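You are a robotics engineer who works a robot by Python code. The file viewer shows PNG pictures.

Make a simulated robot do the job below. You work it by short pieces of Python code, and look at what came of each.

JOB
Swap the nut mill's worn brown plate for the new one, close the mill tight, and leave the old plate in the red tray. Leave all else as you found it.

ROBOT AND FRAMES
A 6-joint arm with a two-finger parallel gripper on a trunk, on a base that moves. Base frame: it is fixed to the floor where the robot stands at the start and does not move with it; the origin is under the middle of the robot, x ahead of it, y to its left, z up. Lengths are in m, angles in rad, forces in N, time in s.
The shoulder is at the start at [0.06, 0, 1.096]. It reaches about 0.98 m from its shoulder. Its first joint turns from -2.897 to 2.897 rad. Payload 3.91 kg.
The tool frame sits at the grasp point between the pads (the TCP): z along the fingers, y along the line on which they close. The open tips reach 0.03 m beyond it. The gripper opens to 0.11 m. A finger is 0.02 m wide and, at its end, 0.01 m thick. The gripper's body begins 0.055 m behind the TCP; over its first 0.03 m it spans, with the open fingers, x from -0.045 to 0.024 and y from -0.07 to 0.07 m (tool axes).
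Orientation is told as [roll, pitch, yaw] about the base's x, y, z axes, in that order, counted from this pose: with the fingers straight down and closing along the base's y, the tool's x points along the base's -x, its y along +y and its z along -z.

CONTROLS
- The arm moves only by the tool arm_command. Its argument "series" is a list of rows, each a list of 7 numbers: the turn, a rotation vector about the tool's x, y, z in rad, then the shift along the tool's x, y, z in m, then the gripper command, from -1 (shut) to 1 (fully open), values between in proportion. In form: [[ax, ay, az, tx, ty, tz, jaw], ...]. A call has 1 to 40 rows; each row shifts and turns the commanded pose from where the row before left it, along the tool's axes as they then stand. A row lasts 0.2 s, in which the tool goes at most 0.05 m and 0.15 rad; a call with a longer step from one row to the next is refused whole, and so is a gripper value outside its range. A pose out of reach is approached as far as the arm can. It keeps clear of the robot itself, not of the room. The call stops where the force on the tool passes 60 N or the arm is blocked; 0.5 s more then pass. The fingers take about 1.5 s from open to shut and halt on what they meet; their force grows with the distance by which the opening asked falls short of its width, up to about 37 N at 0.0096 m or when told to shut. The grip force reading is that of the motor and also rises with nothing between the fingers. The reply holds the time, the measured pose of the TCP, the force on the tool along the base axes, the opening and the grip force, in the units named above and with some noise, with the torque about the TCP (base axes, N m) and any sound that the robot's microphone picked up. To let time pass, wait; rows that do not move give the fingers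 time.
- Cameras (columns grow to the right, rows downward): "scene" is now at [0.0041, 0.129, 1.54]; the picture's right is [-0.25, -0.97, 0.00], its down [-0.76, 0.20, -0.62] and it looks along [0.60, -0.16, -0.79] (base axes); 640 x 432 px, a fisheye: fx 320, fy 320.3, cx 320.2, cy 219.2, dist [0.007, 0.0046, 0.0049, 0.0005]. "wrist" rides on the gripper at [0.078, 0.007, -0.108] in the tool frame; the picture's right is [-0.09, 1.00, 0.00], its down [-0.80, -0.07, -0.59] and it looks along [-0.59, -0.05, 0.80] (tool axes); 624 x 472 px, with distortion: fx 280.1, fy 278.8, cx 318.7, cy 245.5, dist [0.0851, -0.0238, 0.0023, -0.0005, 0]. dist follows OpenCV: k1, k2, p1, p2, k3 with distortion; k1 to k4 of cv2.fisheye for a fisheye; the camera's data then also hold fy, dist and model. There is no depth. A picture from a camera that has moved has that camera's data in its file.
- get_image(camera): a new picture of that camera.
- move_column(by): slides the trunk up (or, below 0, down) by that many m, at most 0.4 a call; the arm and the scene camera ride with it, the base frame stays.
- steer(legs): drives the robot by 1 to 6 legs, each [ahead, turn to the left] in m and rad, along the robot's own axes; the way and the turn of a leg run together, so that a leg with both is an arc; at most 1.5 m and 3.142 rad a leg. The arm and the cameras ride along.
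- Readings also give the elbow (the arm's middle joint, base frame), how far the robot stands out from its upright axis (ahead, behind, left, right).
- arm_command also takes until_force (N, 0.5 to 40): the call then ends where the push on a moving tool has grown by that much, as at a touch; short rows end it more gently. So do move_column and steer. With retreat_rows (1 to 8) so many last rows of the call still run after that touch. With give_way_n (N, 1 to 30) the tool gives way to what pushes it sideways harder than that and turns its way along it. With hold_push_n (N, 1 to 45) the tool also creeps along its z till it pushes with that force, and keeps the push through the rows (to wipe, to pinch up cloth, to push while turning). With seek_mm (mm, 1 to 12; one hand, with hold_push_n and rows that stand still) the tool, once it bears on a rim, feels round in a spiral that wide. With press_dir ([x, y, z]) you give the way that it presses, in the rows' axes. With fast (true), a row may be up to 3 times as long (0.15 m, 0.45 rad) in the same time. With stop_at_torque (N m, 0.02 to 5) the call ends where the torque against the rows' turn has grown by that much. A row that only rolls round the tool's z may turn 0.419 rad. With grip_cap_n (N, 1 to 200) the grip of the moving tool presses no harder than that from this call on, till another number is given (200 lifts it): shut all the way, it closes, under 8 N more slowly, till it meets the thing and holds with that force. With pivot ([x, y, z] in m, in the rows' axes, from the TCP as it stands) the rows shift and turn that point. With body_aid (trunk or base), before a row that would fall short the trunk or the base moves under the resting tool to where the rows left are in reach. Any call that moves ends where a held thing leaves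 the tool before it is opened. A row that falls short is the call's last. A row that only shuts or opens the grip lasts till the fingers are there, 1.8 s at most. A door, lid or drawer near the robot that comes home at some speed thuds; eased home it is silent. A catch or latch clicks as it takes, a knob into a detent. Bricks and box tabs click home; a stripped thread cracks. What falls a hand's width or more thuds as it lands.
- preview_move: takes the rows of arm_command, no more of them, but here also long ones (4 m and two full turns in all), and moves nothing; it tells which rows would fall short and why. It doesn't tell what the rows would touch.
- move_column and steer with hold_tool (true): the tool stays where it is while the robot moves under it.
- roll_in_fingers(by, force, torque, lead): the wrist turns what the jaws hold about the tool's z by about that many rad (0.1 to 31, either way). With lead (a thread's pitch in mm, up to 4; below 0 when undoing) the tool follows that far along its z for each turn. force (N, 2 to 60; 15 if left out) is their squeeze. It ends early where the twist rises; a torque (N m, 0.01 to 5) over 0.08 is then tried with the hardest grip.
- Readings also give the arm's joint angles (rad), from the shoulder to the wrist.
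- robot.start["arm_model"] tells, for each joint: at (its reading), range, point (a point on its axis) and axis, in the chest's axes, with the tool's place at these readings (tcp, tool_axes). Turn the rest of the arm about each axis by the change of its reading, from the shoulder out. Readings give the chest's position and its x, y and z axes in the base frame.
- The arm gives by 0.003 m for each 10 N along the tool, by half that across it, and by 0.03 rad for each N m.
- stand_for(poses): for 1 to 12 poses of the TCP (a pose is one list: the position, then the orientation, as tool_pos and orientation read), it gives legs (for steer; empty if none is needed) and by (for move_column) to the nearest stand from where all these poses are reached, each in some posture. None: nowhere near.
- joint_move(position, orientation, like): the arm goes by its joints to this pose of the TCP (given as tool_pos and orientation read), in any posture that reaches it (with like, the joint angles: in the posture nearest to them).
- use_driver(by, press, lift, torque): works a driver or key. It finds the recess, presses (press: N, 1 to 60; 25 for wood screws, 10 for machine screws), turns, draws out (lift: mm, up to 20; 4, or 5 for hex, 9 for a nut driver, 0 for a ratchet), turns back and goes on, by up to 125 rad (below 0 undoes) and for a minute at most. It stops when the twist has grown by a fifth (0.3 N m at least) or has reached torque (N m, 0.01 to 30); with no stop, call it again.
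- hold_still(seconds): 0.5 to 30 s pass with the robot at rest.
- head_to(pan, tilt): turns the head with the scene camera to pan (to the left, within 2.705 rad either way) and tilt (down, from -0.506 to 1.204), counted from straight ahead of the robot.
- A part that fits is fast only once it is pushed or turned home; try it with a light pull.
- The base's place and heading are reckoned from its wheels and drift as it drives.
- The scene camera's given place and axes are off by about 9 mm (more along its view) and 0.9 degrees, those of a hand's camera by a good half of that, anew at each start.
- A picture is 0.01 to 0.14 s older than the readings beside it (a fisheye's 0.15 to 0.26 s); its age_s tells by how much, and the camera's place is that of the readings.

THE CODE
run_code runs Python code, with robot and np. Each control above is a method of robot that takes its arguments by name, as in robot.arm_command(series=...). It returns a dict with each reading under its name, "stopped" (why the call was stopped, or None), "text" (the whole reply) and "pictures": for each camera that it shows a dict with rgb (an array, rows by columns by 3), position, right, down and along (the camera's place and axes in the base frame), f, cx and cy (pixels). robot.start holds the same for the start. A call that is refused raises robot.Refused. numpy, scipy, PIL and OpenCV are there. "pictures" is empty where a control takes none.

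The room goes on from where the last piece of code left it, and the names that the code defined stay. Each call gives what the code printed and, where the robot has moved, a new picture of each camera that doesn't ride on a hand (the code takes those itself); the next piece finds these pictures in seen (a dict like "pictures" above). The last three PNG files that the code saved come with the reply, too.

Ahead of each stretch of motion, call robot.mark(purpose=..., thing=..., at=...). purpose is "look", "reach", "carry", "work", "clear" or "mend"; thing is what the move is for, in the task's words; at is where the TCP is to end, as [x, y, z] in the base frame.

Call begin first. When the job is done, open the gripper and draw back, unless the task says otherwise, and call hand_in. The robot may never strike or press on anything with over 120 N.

Request:
begin()

```text
The code runs in /workdir/runs/start0.
t: 0.0
tool_pos: [0.3665, -0.2162, 1.0825]
orientation: [0.0, 0.001, 0.0]
contact_force: [-0.4, -1.0, 0.8]
moment: [0.02, 0.01, 0.01]
finger_gap: 0.1104
grip_force: 0.2
joint angles: [0.614, 0.068, 0.0, 2.185, 0.0, 0.888, -0.614]
elbow: [0.115, -0.0369, 1.4929]
trunk travel left (down, up): [-0.521, 0.089]
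robot x, y, heading: [0.0022, 0.0024, -0.002]
stands out: [0.426, 0.26, 0.263, 0.287]
chest position: [-0.0003, 0.001, 1.0954]
chest axes: [[1.0, 0.0001, -0.0001], [-0.0001, 1.0, 0.0], [0.0001, 0.0, 1.0]]
head pan, tilt: [-0.255, 0.904]
at 0 s; pictures: scene
```

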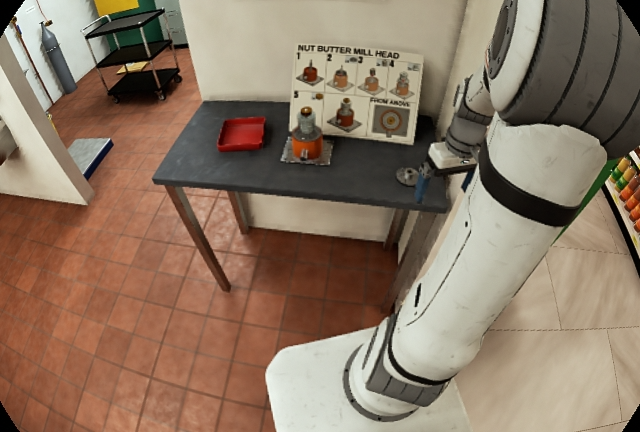

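```python
from PIL import Image
import cv2, json
print({k:(v if k not in('pictures',) else list(v.keys())) for k,v in robot.start.items()})
s=robot.get_image(camera='scene'); w=robot.get_image(camera='wrist')
print(s.keys())
ps=s['pictures']['scene']; pw=w['pictures']['wrist']
print({k:v for k,v in ps.items() if k!='rgb'});print({k:v for k,v in pw.items() if k!='rgb'})
def crop(p,box,sc,name):
    im=Image.fromarray(p['rgb'] if isinstance(p,dict) else p).crop(box); im=im.resize((int(im.width*sc),int(im.height*sc)),Image.LANCZOS); im.save(name)
crop(ps,(270,30,450,200),6,'a.png'); crop(pw,(0,0,624,472),2,'b.png')
```

```text
{'stopped': None, 'text': 't: 0.0\ntool_pos: [0.3665, -0.2162, 1.0825]\norientation: [0.0, 0.001, 0.0]\ncontact_force: [-0.4, -1.0, 0.8]\nmoment: [0.02, 0.01, 0.01]\nfinger_gap: 0.1104\ngrip_force: 0.2\njoint angles: [0.614, 0.068, 0.0, 2.185, 0.0, 0.888, -0.614]\nelbow: [0.115, -0.0369, 1.4929]\ntrunk travel left (down, up): [-0.521, 0.089]\nrobot x, y, heading: [0.0022, 0.0024, -0.002]\nstands out: [0.426, 0.26, 0.263, 0.287]\nchest position: [-0.0003, 0.001, 1.0954]\nchest axes: [[1.0, 0.0001, -0.0001], [-0.0001, 1.0, 0.0], [0.0001, 0.0, 1.0]]\nhead pan, tilt: [-0.255, 0.904]', 't': 0.0, 'tool_pos': [0.3665, -0.2162, 1.0825], 'orientation': [0.0, 0.001, 0.0], 'contact_force': [-0.4, -1.0, 0.8], 'moment': [0.02, 0.01, 0.01], 'finger_gap': 0.1104, 'grip_force': 0.2, 'joint angles': [0.614, 0.068, 0.0, 2.185, 0.0, 0.888, -0.614], 'elbow': [0.115, -0.0369, 1.4929], 'trunk travel left (down, up)': [-0.521, 0.089], 'robot x, y, heading': [0.0022, 0.0024, -0.002], 'stands out': [0.426, 0.26, 0.263, 0.287], 'chest position': [-0.0003, 0.001, 1.0954], 'chest axes': [[1.0, 0.0001, -0.0001], [-0.0001, 1.0, 0.0], [0.0001, 0.0, 1.0]], 'head pan, tilt': [-0.255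, 0.904], 'pictures': ['scene', 'wrist'], 'arm_model': {'at': [0.61505, 0.06772, 0.0, 2.18585, 0.0, 0.88802, -0.61505], 'range': [[-2.86234, 2.86234], [-1.46608, 2.05949], [0.0, 0.0], [0.03491, 2.56563], [-2.86234, 2.86234], [-2.00713, 2.00713], [-3.00197, 3.00197]], 'point': [[0.06, 0.0, -0.1598], [0.0599, 0.0, 0.0002], [0.0666, -0.0047, 0.1199], [0.1129, -0.0374, 0.3967], [0.2073, -0.1042, 0.3513], [0.3668, -0.2168, 0.1925], [0.3668, -0.2168, 0.1225]], 'axis': [[0.0001, 0.0, -1.0], [0.5771, 0.8167, 0.0], [0.0, 0.0, 0.0], [0.5771, 0.8167, 0.0], [0.6336, -0.4477, -0.631], [0.577, 0.8167, 0.0], [-0.0001, 0.0, -1.0]], 'slides': [False, False, False, False, False, False, False], 'tcp': [0.3667, -0.2168, -0.0125], 'tool_axes': [[-1.0, -0.0001, 0.0001], [-0.0001, 1.0, 0.0], [-0.0001, 0.0, -1.0]]}}
dict_keys(['stopped', 'text', 'taken', 'pictures'])
{'position': array([0.0041, 0.129 , 1.54  ]), 'right': array([-0.252 , -0.9677,  0.    ]), 'down': array([-0.7606,  0.1981, -0.6183]), 'along': array([ 0.5983, -0.1558, -0.786 ]), 'f': 320.0, 'cx': 320.2, 'cy': 219.2, 'fy': 320.3, 'dist': array([0.007 , 0.0046, 0.0049, 0.0005]), 'model': 'fisheye', 'age_s': 0.227}
{'position': array([ 0.2895, -0.2109,  1.1909]), 'right': array([8.700e-02, 9.962e-01, 7.000e-04]), 'down': array([ 0.8022, -0.0705,  0.5929]), 'along': array([ 0.5907, -0.0511, -0.8053]), 'f': 280.1, 'cx': 318.7, 'cy': 245.5, 'fy': 278.8, 'dist': array([ 0.0851, -0.0238,  0.0023, -0.0005,  0.    ]), 'model': 'radial', 'age_s': 0.042}
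at 0 s; pictures: a.png, b.png
```

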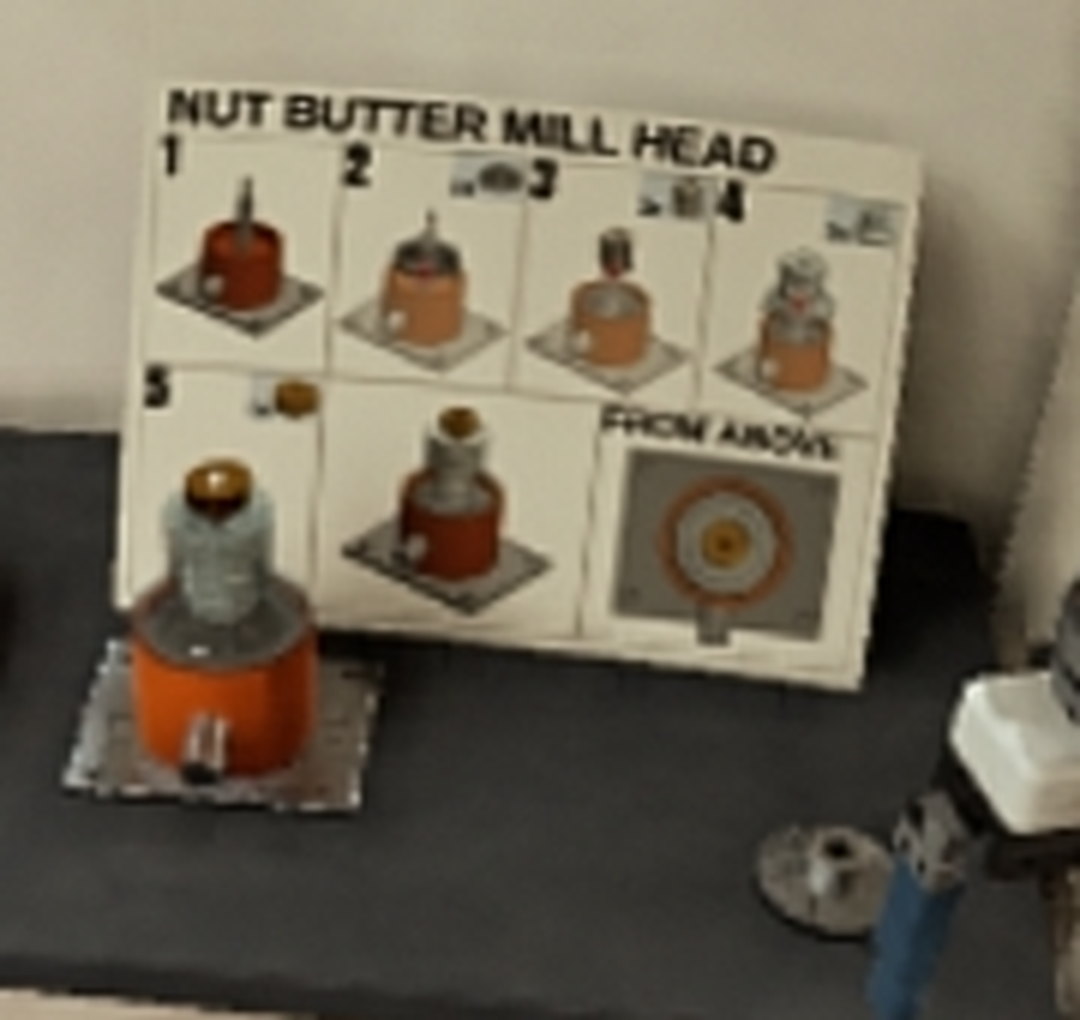

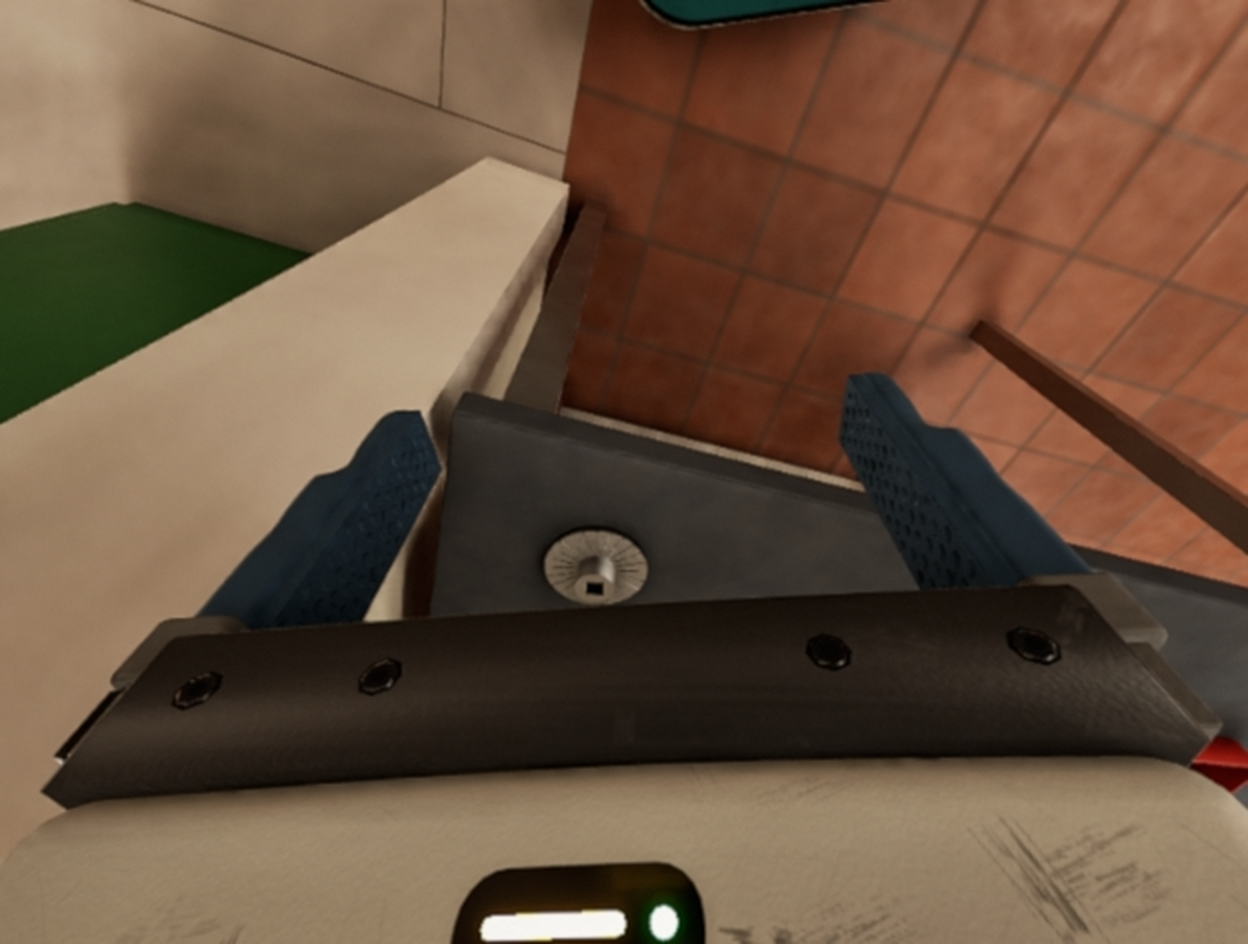

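```python
from scipy.spatial.transform import Rotation as Rot
def K(p): return np.array([[p['f'],0,p['cx']],[0,p['fy'],p['cy']],[0,0,1.]])
def Rc(p): return np.array([p['right'],p['down'],p['along']]).T
def ray(p,uv):
    a=np.array(uv,float).reshape(-1,1,2)
    if p['model']=='fisheye': n=cv2.fisheye.undistortPoints(a,K(p),np.array(p['dist']))
    else: n=cv2.undistortPointsIter(a,K(p),np.array(p['dist']),None,None,(3,100,1e-9))
    n=n.reshape(-1,2); d=np.c_[n,np.ones(len(n))]@Rc(p).T
    d/=np.linalg.norm(d,axis=1,keepdims=True)
    return d[0] if np.ndim(uv)==1 else d
def proj(p,X):
    X=np.array(X,float); c=(X.reshape(-1,3)-p['position'])@Rc(p)
    if p['model']=='fisheye': u,_=cv2.fisheye.projectPoints(c.reshape(-1,1,3),np.zeros(3),np.zeros(3),K(p),np.array(p['dist']))
    else: u,_=cv2.projectPoints(c.reshape(-1,1,3),np.zeros(3),np.zeros(3),K(p),np.array(p['dist']))
    u=u.reshape(-1,2); return u[0] if X.ndim==1 else u
def onz(p,uv,z):
    d=ray(p,uv); o=np.array(p['position'])
    return o+d*((z-o[2])/d[...,2])[...,None]
def tri(obs):
    A=np.zeros((3,3));b=np.zeros(3)
    for p,uv in obs:
        d=ray(p,uv);M=np.eye(3)-np.outer(d,d);A+=M;b+=M@p['position']
    X=np.linalg.solve(A,b)
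    return X,[np.round(proj(p,X)-uv,1) for p,uv in obs]
np.set_printoptions(precision=4,suppress=True)
print(tri([(ps,(270+838/6-.5,30+850/6-.5)),(pw,(297,294))]))
print(tri([(ps,(270+828/6-.5,30+880/6-.5)),(pw,(298,283))]))
print(tri([(ps,(447,209)),(pw,(229,205))]))
crop(ps,(140,80,470,240),4,'a.png'); crop(pw,(260,250,340,320),10,'b.png')
```

```text
(array([ 0.539 , -0.2593,  0.9573]), [array([0. , 2.4]), array([-0.5,  5.4])])
(array([ 0.5389, -0.2588,  0.9385]), [array([0.2, 2.3]), array([-0.2,  5.2])])
(array([ 0.4091, -0.3097,  0.9468]), [array([-0.8, -0.8]), array([-1.9, -2.6])])
at 0 s; pictures: a.png, b.png
```

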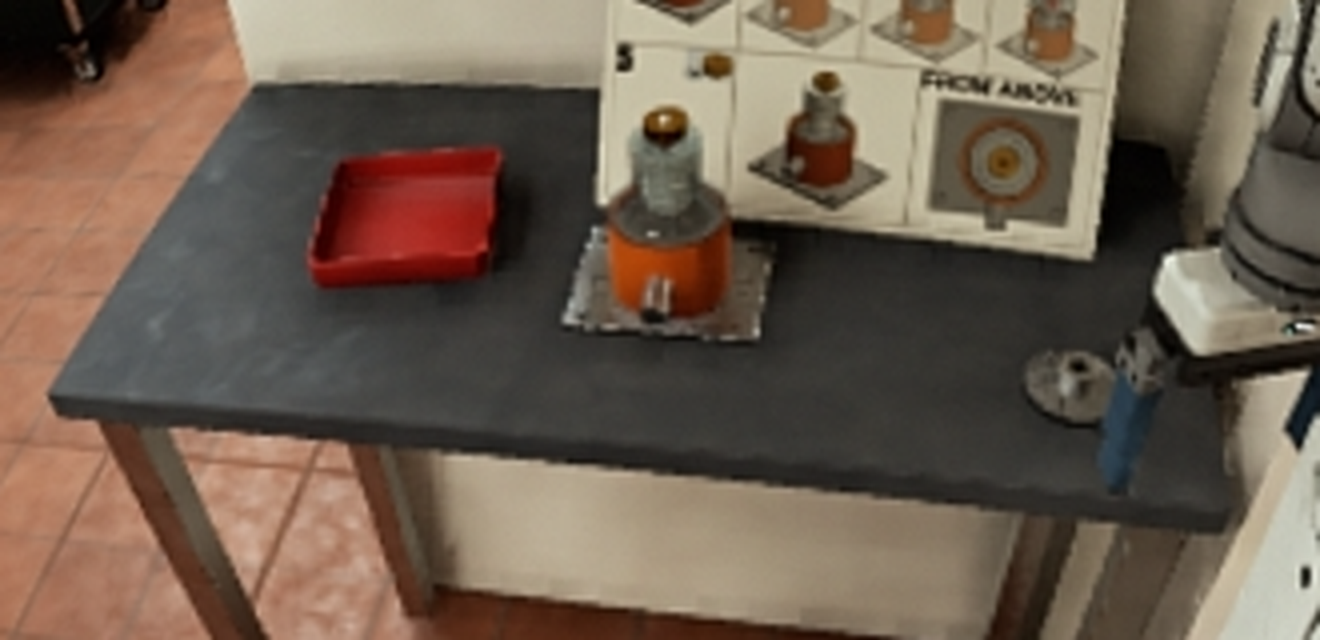

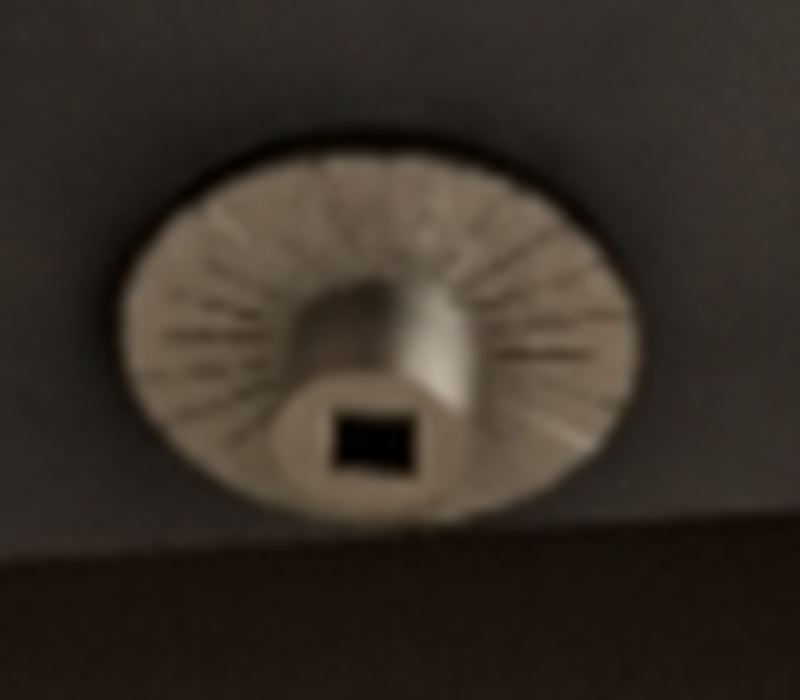

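```python
def f(u,v): return (140+u/4-.5,80+v/4-.5)
for n,uv in dict(tblFL=(50,398),tblFR=(1232,505),tblBL=(255,86),tblBR=(1165,145),baseFL=(563,325),baseFR=(760,340),baseBR=(775,245),baseBL=(597,230),trayFL=(315,287),trayFR=(487,280),cardL=(598,207),cardR=(1092,260),plate=(1072,388)).items():
    print(n,onz(ps,f(*uv),0.93))
def avg(cam,n=8):
    L=[robot.get_image(camera=cam)['pictures'][cam] for i in range(n)]
    p=dict(L[-1]); p['rgb']=np.mean([l['rgb'].astype(float) for l in L],0).round().astype(np.uint8); 
    for k in('position','right','down','along'): p[k]=np.mean([l[k] for l in L],0)
    return p
ps0=avg('scene');pw0=avg('wrist')
crop(ps0,(285,35,430,175),8,'a.png')
print(onz(pw,(272.2,283),0.935),onz(pw,(323.8,284),0.935))
```

```text
tblFL [0.7452 0.4598 0.93  ]
tblFR [ 0.4272 -0.3301  0.93  ]
tblBL [1.1517 0.3023 0.93  ]
tblBR [ 0.827  -0.4974  0.93  ]
baseFL [0.705  0.0656 0.93  ]
baseFR [ 0.6525 -0.0671  0.93  ]
baseBR [ 0.7556 -0.1083  0.93  ]
baseBL [0.8104 0.0209 0.93  ]
trayFL [0.806  0.2456 0.93  ]
trayFR [0.7726 0.113  0.93  ]
cardL [0.8406 0.0146 0.93  ]
cardR [ 0.6842 -0.348   0.93  ]
plate [ 0.554  -0.2672  0.93  ]
[ 0.5304 -0.2902  0.935 ] [ 0.538 -0.226  0.935]
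at 0 s; pictures: a.png
```

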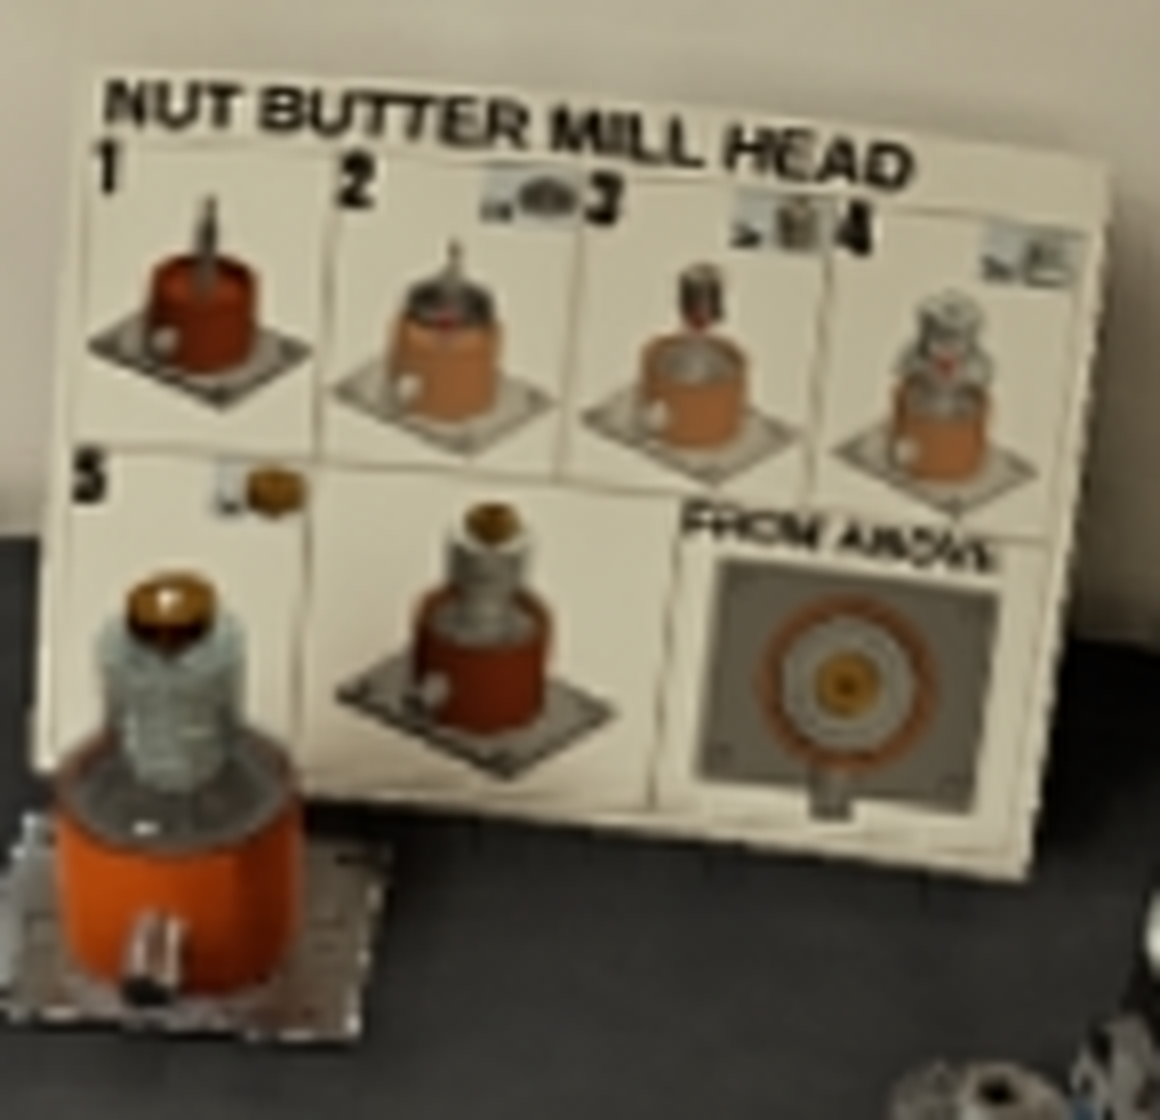

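```python
for n,uv in dict(wallA=(244,79),wallB=(284,92),leg=(297,103)).items(): print(n,onz(pw,uv,0))
for z in (0.2,0.3,0.4): print(z,onz(ps,(268,365),z),onz(ps,(370,328),z),onz(pw,(345,14),z),onz(pw,(440,0),z))
print('legL',onz(ps,(227,291),0),'legR',onz(ps,(386,311),0))
for z in (1.03,1.05,1.07): print(z,onz(ps,(306,109.5),z))
print(robot.stand_for(poses=[[0.73,-0.02,1.18,0,0,0],[0.73,-0.02,1.0,0,0,0],[0.84,0.16,0.96,0,0,0],[0.84,0.16,1.1,0,0,0],[0.54,-0.26,0.95,0,0,0]]))
```

```text
wallA [ 0.3946 -0.4886  0.    ]
wallB [ 0.4453 -0.3524  0.    ]
leg [ 0.4848 -0.3095  0.    ]
0.2 [0.3329 0.2677 0.2   ] [ 0.3856 -0.1948  0.2   ] [ 0.2568 -0.137   0.2   ] [0.2541 0.1076 0.2   ]
0.3 [0.3084 0.2574 0.3   ] [ 0.3571 -0.1706  0.3   ] [ 0.2601 -0.1445  0.3   ] [0.2577 0.0754 0.3   ]
0.4 [0.2838 0.247  0.4   ] [ 0.3286 -0.1465  0.4   ] [ 0.2634 -0.1519  0.4   ] [0.2613 0.0433 0.4   ]
legL [0.8257 0.436  0.    ] legR [ 0.507  -0.3534  0.    ]
1.03 [ 0.7985 -0.0349  1.03  ]
1.05 [ 0.7674 -0.0284  1.05  ]
1.07 [ 0.7362 -0.022   1.07  ]
{'stopped': None, 'text': 'legs: [[0.225, 0.0]]\nby: 0.0', 'legs': [[0.225, 0.0]], 'by': 0.0, 'pictures': {}}
at 0 s; pictures: scene
```

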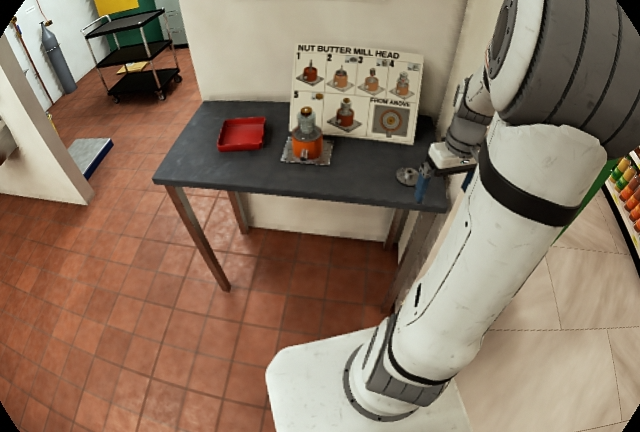

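```python
robot.mark(purpose='reach',thing='nut mill',at=[0.546,-0.216,1.082])
r=robot.steer(legs=[[0.18,0.0]]); print(r['text'])
ps1=avg('scene');pw1=avg('wrist')
crop(ps1,(240,30,500,270),5,'a.png'); crop(pw1,(0,0,624,472),2,'b.png')
```

```text
t: 1.8
tool_pos: [0.548, -0.2183, 1.0828]
orientation: [0.0, 0.001, 0.0]
contact_force: [-0.5, 0.0, 0.6]
moment: [0.02, 0.0, -0.01]
finger_gap: 0.1104
grip_force: 0.0
joint angles: [0.614, 0.068, 0.0, 2.185, 0.0, 0.888, -0.614]
elbow: [0.2947, -0.0401, 1.4945]
trunk travel left (down, up): [-0.521, 0.089]
robot x, y, heading: [0.1783, -0.0005, 0.003]
stands out: [0.425, 0.26, 0.263, 0.287]
chest position: [0.1807, -0.0022, 1.0958]
chest axes: [[1.0, -0.0004, 0.0004], [0.0004, 1.0, 0.0], [-0.0004, 0.0, 1.0]]
head pan, tilt: [-0.255, 0.904]
at 2 s; pictures: scene, a.png, b.png
```

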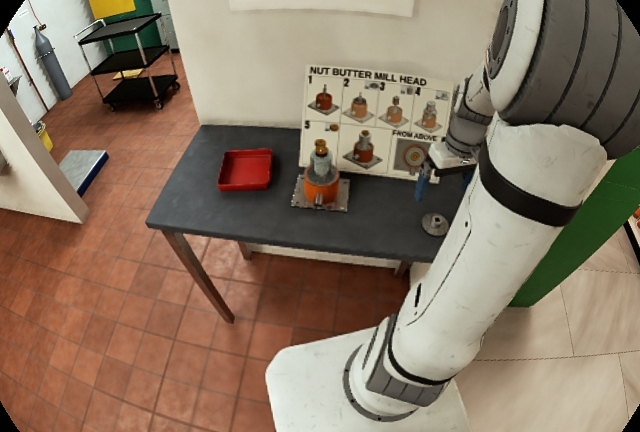

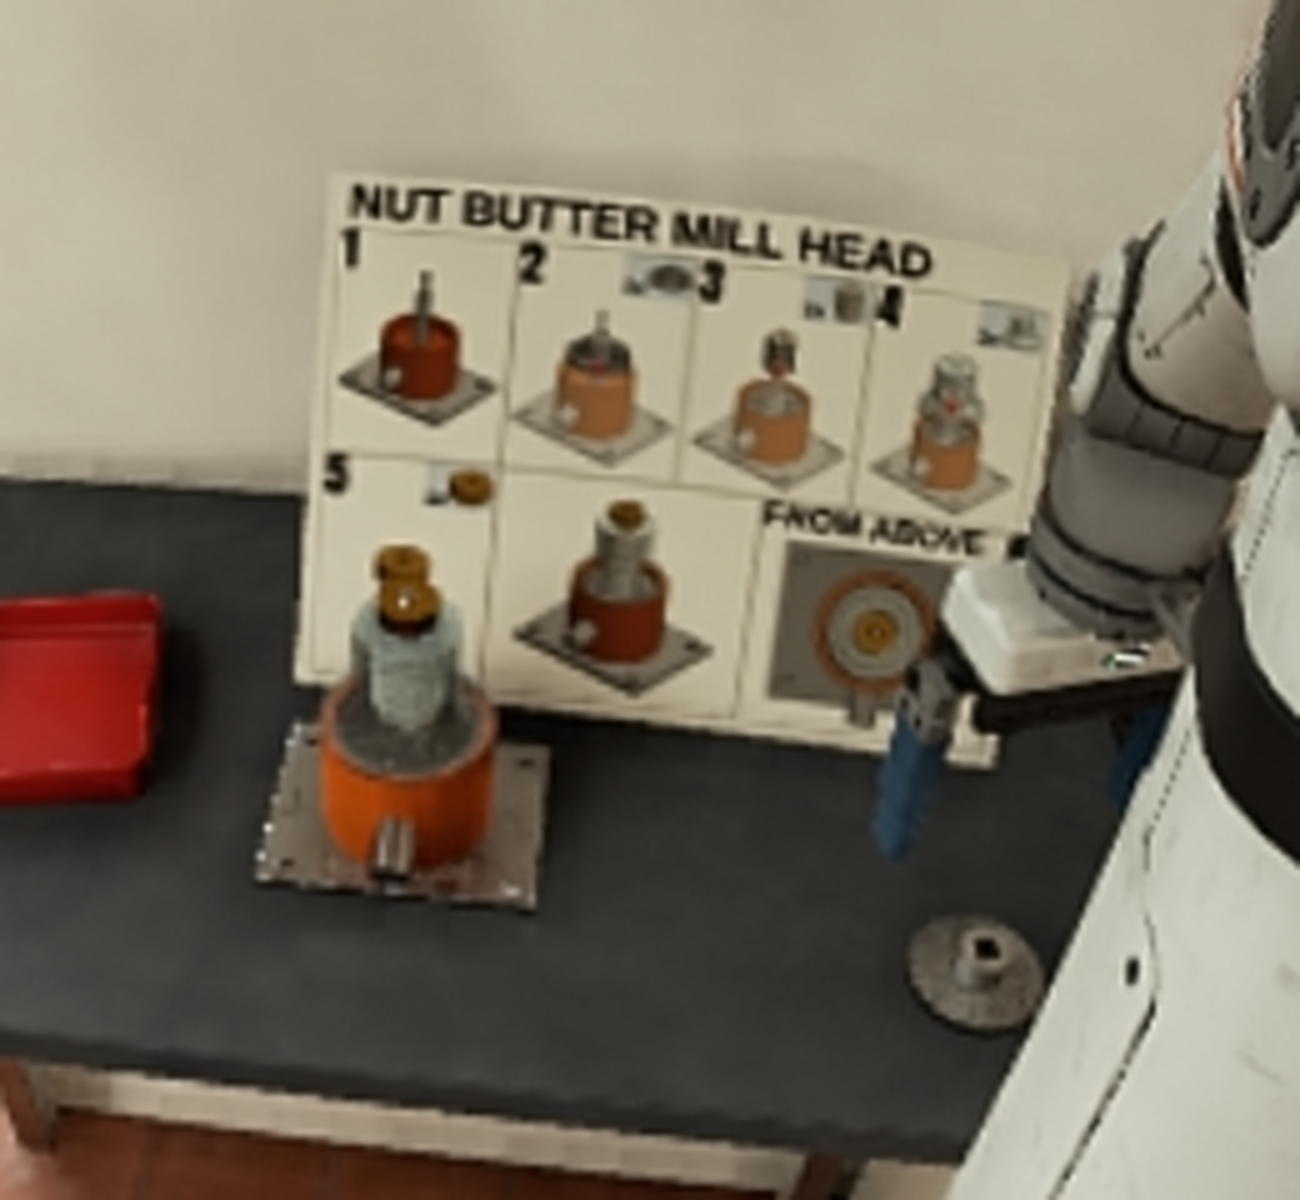

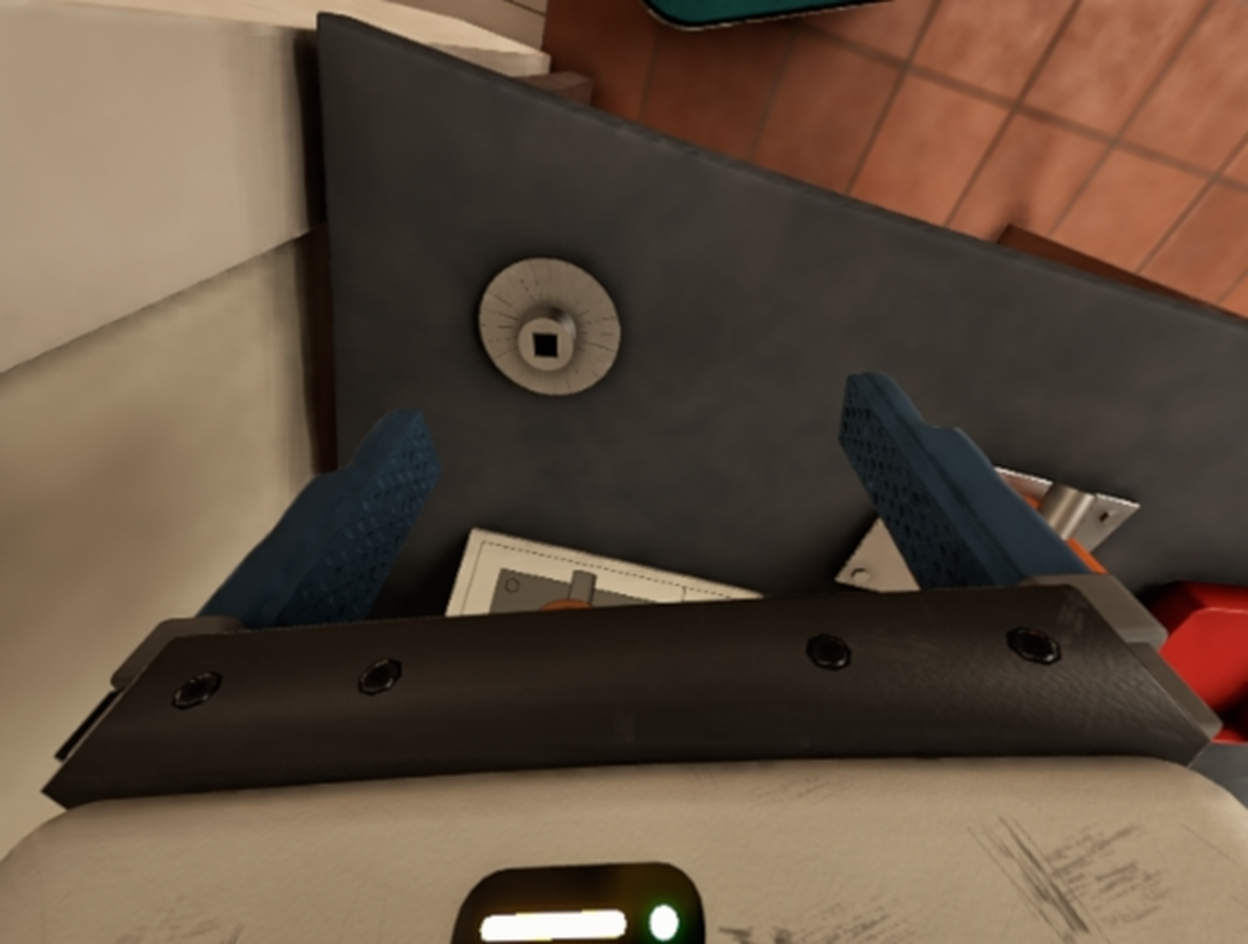

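```python
g0=lambda u,v:(285+u/8-.5,35+v/8-.5)
g1=lambda u,v:(240+u/5-.5,30+v/5-.5)
h=lambda u,v:(u/2-.5,v/2-.5)
print('nut',tri([(ps0,g0(172,598)),(ps1,g1(409,598))]))
print('cardTL',tri([(ps0,g0(82,66)),(ps1,g1(331,175))]))
print('cardTR',tri([(ps0,g0(1112,162)),(ps1,g1(1075,258))]))
print('cardBL',tri([(ps0,g0(33,770)),(ps1,g1(296,681))]))
print('cardBR',tri([(ps0,g0(1026,880)),(ps1,g1(996,768))]),tri([(ps1,g1(996,768)),(pw1,h(473,529))]))
print('hole',tri([(pw0,(260+37.5-.5,250+44.2-.5)),(pw1,h(546,345))]),tri([(ps1,g1(987,949)),(pw1,h(546,345))]))
print('corner',tri([(pw0,h(457,408)),(pw1,h(318,22))]))
print('baseFL',tri([(ps1,g1(255,881)),(pw1,h(1139,505))]),'FR',tri([(ps1,g1(535,909)),(pw1,h(836,579))]))
crop(pw1,(230,120,320,210),10,'b.png');crop(ps1,(285,130,360,220),12,'a.png')
```

```text
nut (array([ 0.7575, -0.0252,  1.0568]), [array([-0.4,  0.2]), array([ 0.5, -0.2])])
cardTL (array([ 1.0078, -0.0465,  1.1642]), [array([-0.4,  0.2]), array([ 0.5, -0.3])])
cardTR (array([ 0.8487, -0.4289,  1.1632]), [array([ 0.1, -0.1]), array([-0.1,  0.1])])
cardBL (array([0.8843, 0.0107, 0.9003]), [array([-0.3,  0.1]), array([ 0.3, -0.1])])
cardBR (array([ 0.7119, -0.3683,  0.9049]), [array([-0.,  0.]), array([ 0., -0.])]) (array([ 0.6498, -0.3117,  0.9757]), [array([0.2, 1. ]), array([0.3, 2.6])])
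hole (array([ 0.5794, -0.2687,  0.9089]), [array([-1.1,  0.2]), array([ 1.5, -0.2])]) (array([ 0.5598, -0.2612,  0.9566]), [array([-0.5, -0.5]), array([-1.1, -1.6])])
corner (array([ 0.4467, -0.3416,  0.8749]), [array([-2.6,  0.7]), array([ 4.1, -0.3])])
baseFL (array([0.7148, 0.0674, 0.9178]), [array([0.4, 1.9]), array([0.5, 4.2])]) FR (array([ 0.7321, -0.092 ,  0.8932]), [array([  1.2, -13.8]), array([  4.9, -27. ])])
at 2 s; pictures: b.png, a.png
```

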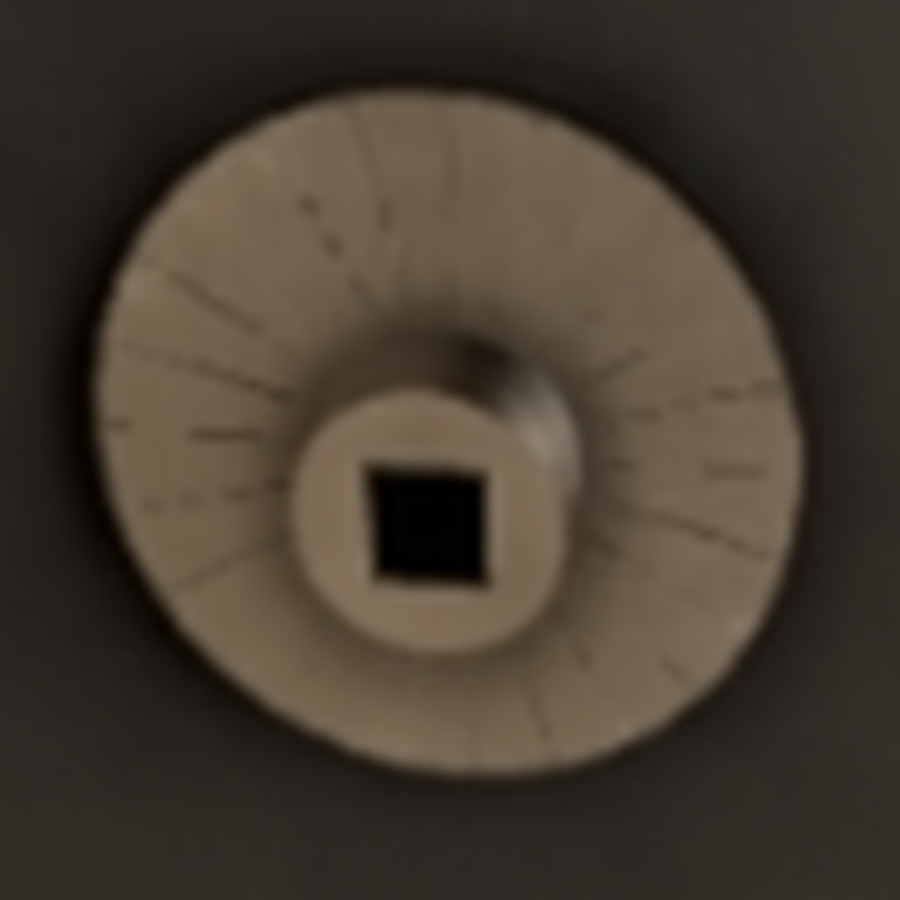

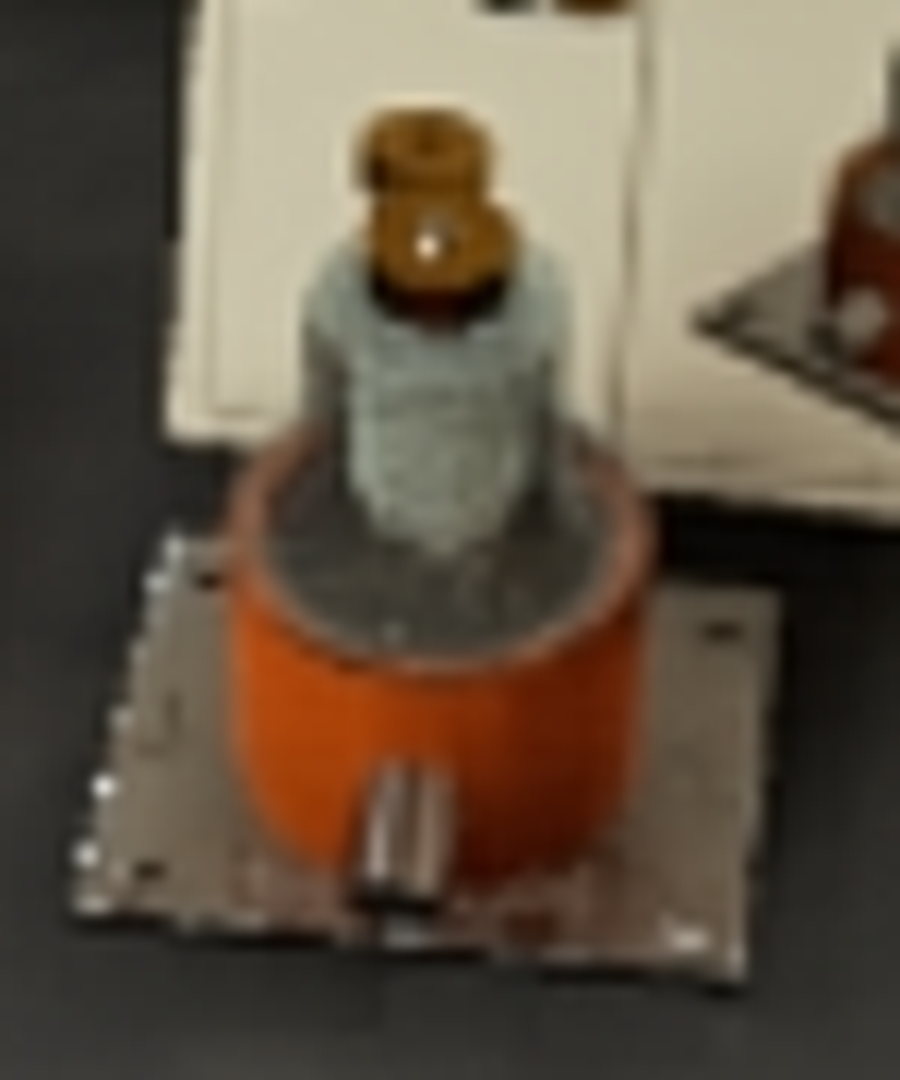

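```python
R0=np.diag([-1.,1,-1])
def Rt(o): return Rot.from_euler('xyz',o).as_matrix()@R0
def jaw(gap): return float(np.clip(gap/0.11*2-1,-1,1))
S=dict(r=r,jaw=1.0)
def show(r,extra=False):
    print('t',r['t'],'pos',r['tool_pos'],'ori',r['orientation'],'F',r['contact_force'],'M',r['moment'],'gap',r['finger_gap'],'grip',r['grip_force'],'stopped',r['stopped'])
    skip=('t:','tool_pos','orientation','contact_force','moment','finger_gap','grip_force','elbow','trunk','robot x','stands','chest','head pan')
    for l in r['text'].split('\n'):
        if not l.startswith(skip): print('   ',l)
def plan(wps,ori=None,j=None,v=0.03,w=0.12,blend=0.03,start=None):
    p0=np.array(S['r']['tool_pos']) if start is None else np.array(start[0]); Ra=Rt(S['r']['orientation'] if start is None else start[1])
    Rb=Ra if ori is None else Rt(ori)
    P=[p0]+[np.array(x,float) for x in wps]
    pts=[P[0]]
    for i in range(1,len(P)-1):
        a,b,c=P[i-1],P[i],P[i+1]; la,lc=np.linalg.norm(b-a),np.linalg.norm(c-b); d=min(blend,la/2,lc/2)
        A=b+(a-b)/la*d;C=b+(c-b)/lc*d
        for t in np.linspace(0,1,12): pts.append((1-t)**2*A+2*t*(1-t)*b+t*t*C)
    pts.append(P[-1]);pts=np.array(pts)
    s=np.r_[0,np.cumsum(np.linalg.norm(np.diff(pts,axis=0),axis=1))]
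    rv=Rot.from_matrix(Ra.T@Rb).as_rotvec()
    n=int(max(2,np.ceil(1.5*s[-1]/v),np.ceil(1.5*np.linalg.norm(rv)/w))); n=min(n,40)
    rows=[];pp=p0;Rp=Ra;j0=S['jaw'];j1=j0 if j is None else j
    for k in range(1,n+1):
        t=k/n;u=3*t*t-2*t**3
        p=np.array([np.interp(u*s[-1],s,pts[:,i]) for i in range(3)]);Rk=Ra@Rot.from_rotvec(rv*u).as_matrix()
        rows.append([float(x) for x in (*Rot.from_matrix(Rp.T@Rk).as_rotvec(),*(Rp.T@(p-pp)),j1)]);pp=p;Rp=Rk
    return rows
def run(rows,**kw):
    r=robot.arm_command(series=rows,**kw);S['r']=r;S['jaw']=rows[-1][6];show(r);return r
def go(wps,ori=None,j=None,v=0.03,w=0.12,blend=0.03,**kw): return run(plan(wps,ori,j,v,w,blend),**kw)
W={}
def snap(name,n=6,box=(0,0,624,472),sc=2,fn='w.png'):
    p=avg('wrist',n);p['tp']=np.array(S['r']['tool_pos']);p['to']=np.array(S['r']['orientation']);p['gap']=S['r']['finger_gap'];W[name]=p
    if fn: crop(p,box,sc,fn)
    return p
pw1['tp']=np.array(r['tool_pos']);pw1['to']=np.array(r['orientation']);pw1['gap']=.1104;W['w1']=pw1
robot.mark(purpose='reach',thing="mill's brass nut",at=[0.69,-0.075,1.15])
go([[0.61,-0.16,1.14],[0.69,-0.075,1.15]],ori=[0,0,-0.2],j=jaw(0.07))
snap('w2');
```

```text
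t 4.2 pos [0.689, -0.0752, 1.15] ori [-0.005, 0.002, -0.2] F [-0.1, -0.6, 0.3] M [0.04, 0.0, 0.01] gap 0.07 grip 0.1 stopped None
    joint angles: [0.161, 0.169, 0.0, 1.855, -0.005, 1.119, 0.044]
    joints allow a turn about the tool's z of: [2.967, -2.967]
at 4 s; pictures: scene, w.png
```

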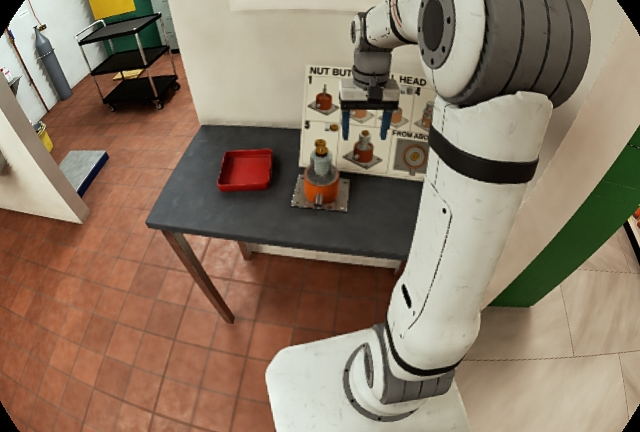

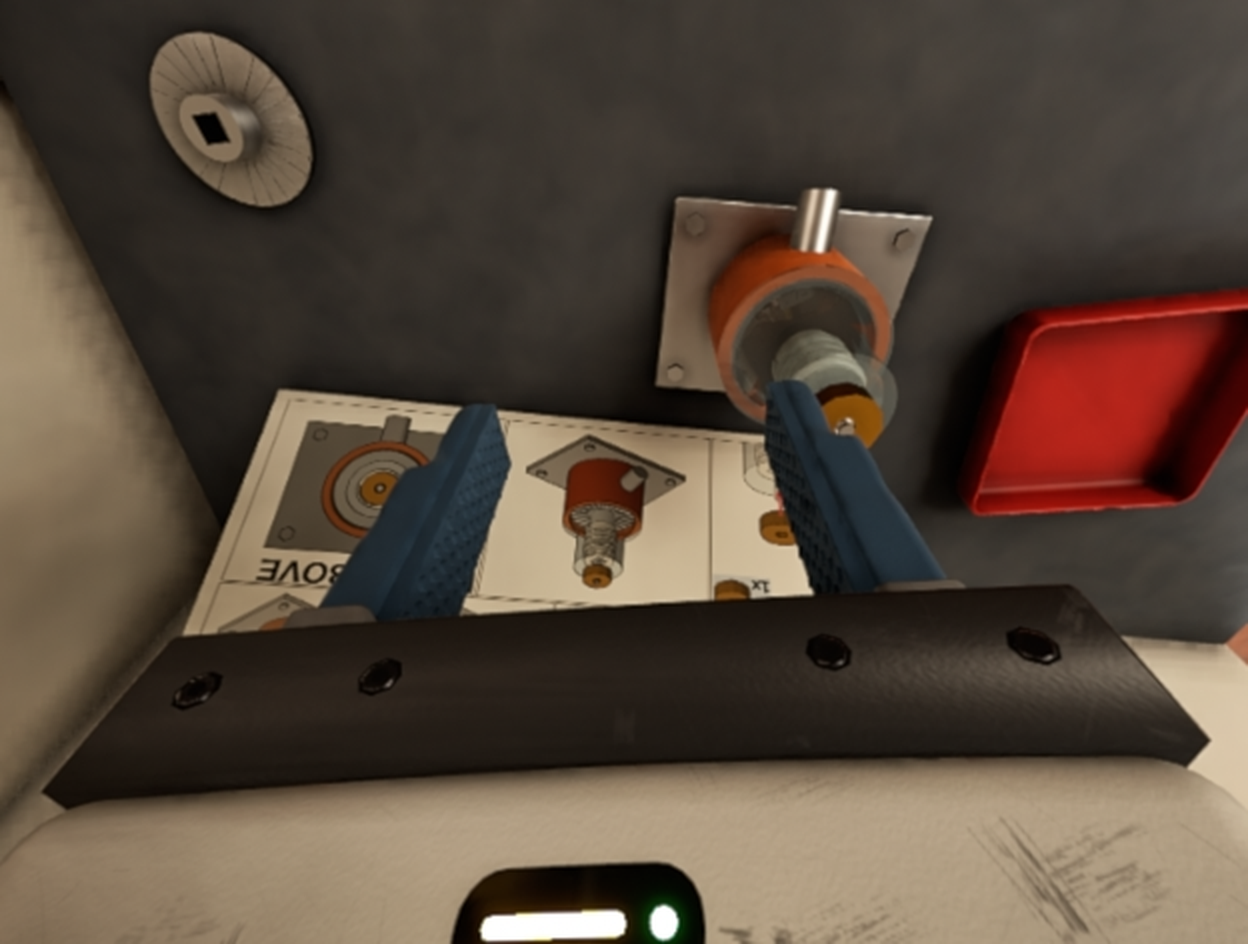

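```python
w2=W['w2']
print('hole',tri([(pw1,h(546,345)),(w2,h(211,127))]))
print('baseFL',tri([(pw1,h(1139,505)),(w2,h(933,216))]))
print('baseBR',tri([(pw1,h(836,579)),(w2,h(655,386))]))
print('cardBR',tri([(pw1,h(473,529)),(w2,h(279,390))]))
print('nut',tri([(ps1,g1(409,598)),(w2,h(847,427))]))
for z in (1.04,1.05,1.06,1.07):print(onz(w2,h(847,427),z))
crop(w2,(310,80,480,240),7,'a.png');crop(w2,(250,205,410,310),8,'b.png')
```

```text
hole (array([ 0.5794, -0.2701,  0.9086]), [array([ 0.2, -0.3]), array([-0.1,  0.4])])
baseFL (array([0.729 , 0.0889, 0.8933]), [array([ 0.2, -0.2]), array([-0.3,  0.3])])
baseBR (array([ 0.7856, -0.0928,  0.8925]), [array([-0.3,  0.3]), array([ 0.2, -0.3])])
cardBR (array([ 0.7185, -0.3517,  0.8866]), [array([-0.,  0.]), array([ 0.1, -0. ])])
nut (array([ 0.7274, -0.0137,  1.0851]), [array([-0.9, -1. ]), array([-3.5, -2.7])])
[ 0.7603 -0.0009  1.04  ]
[ 0.7537 -0.0033  1.05  ]
[ 0.747  -0.0057  1.06  ]
[ 0.7404 -0.008   1.07  ]
at 4 s; pictures: a.png, b.png
```

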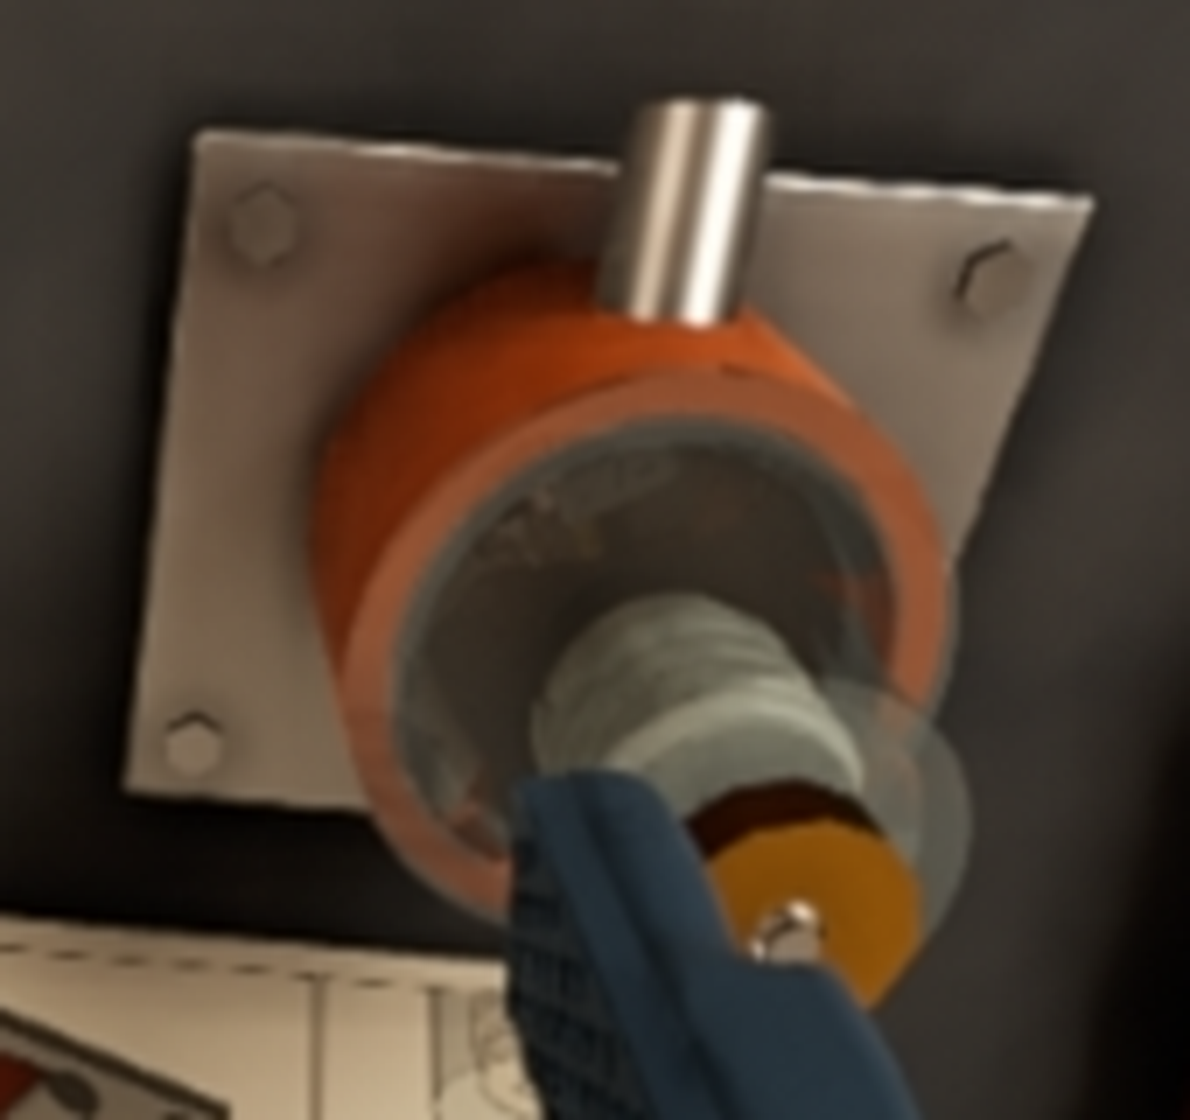

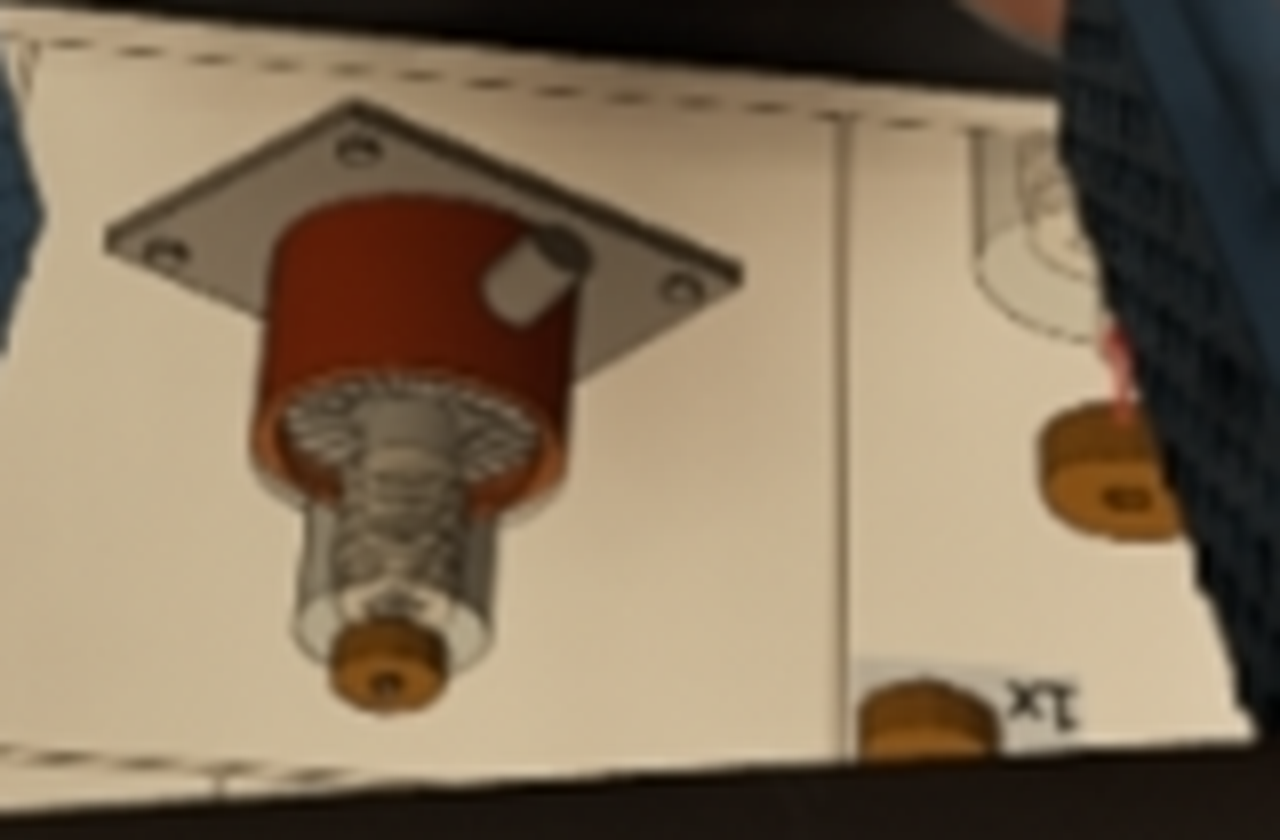

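```python
robot.mark(purpose='reach',thing="mill's brass nut",at=[0.757,-0.002,1.115])
go([[0.745,-0.015,1.14],[0.757,-0.002,1.115]],ori=[0,0,-0.5],j=jaw(0.07))
w3=snap('w3');crop(w3,(240,120,400,290),7,'a.png')
```

```text
t 5.8 pos [0.7588, -0.0019, 1.1154] ori [0.007, 0.007, -0.502] F [-0.1, 0.1, -0.1] M [0.0, 0.02, 0.03] gap 0.07 grip 0.0 stopped None
    joint angles: [0.003, 0.347, 0.0, 1.707, 0.009, 1.087, 0.496]
    joints allow a turn about the tool's z of: [2.443, -3.491]
at 6 s; pictures: scene, w.png, a.png
```

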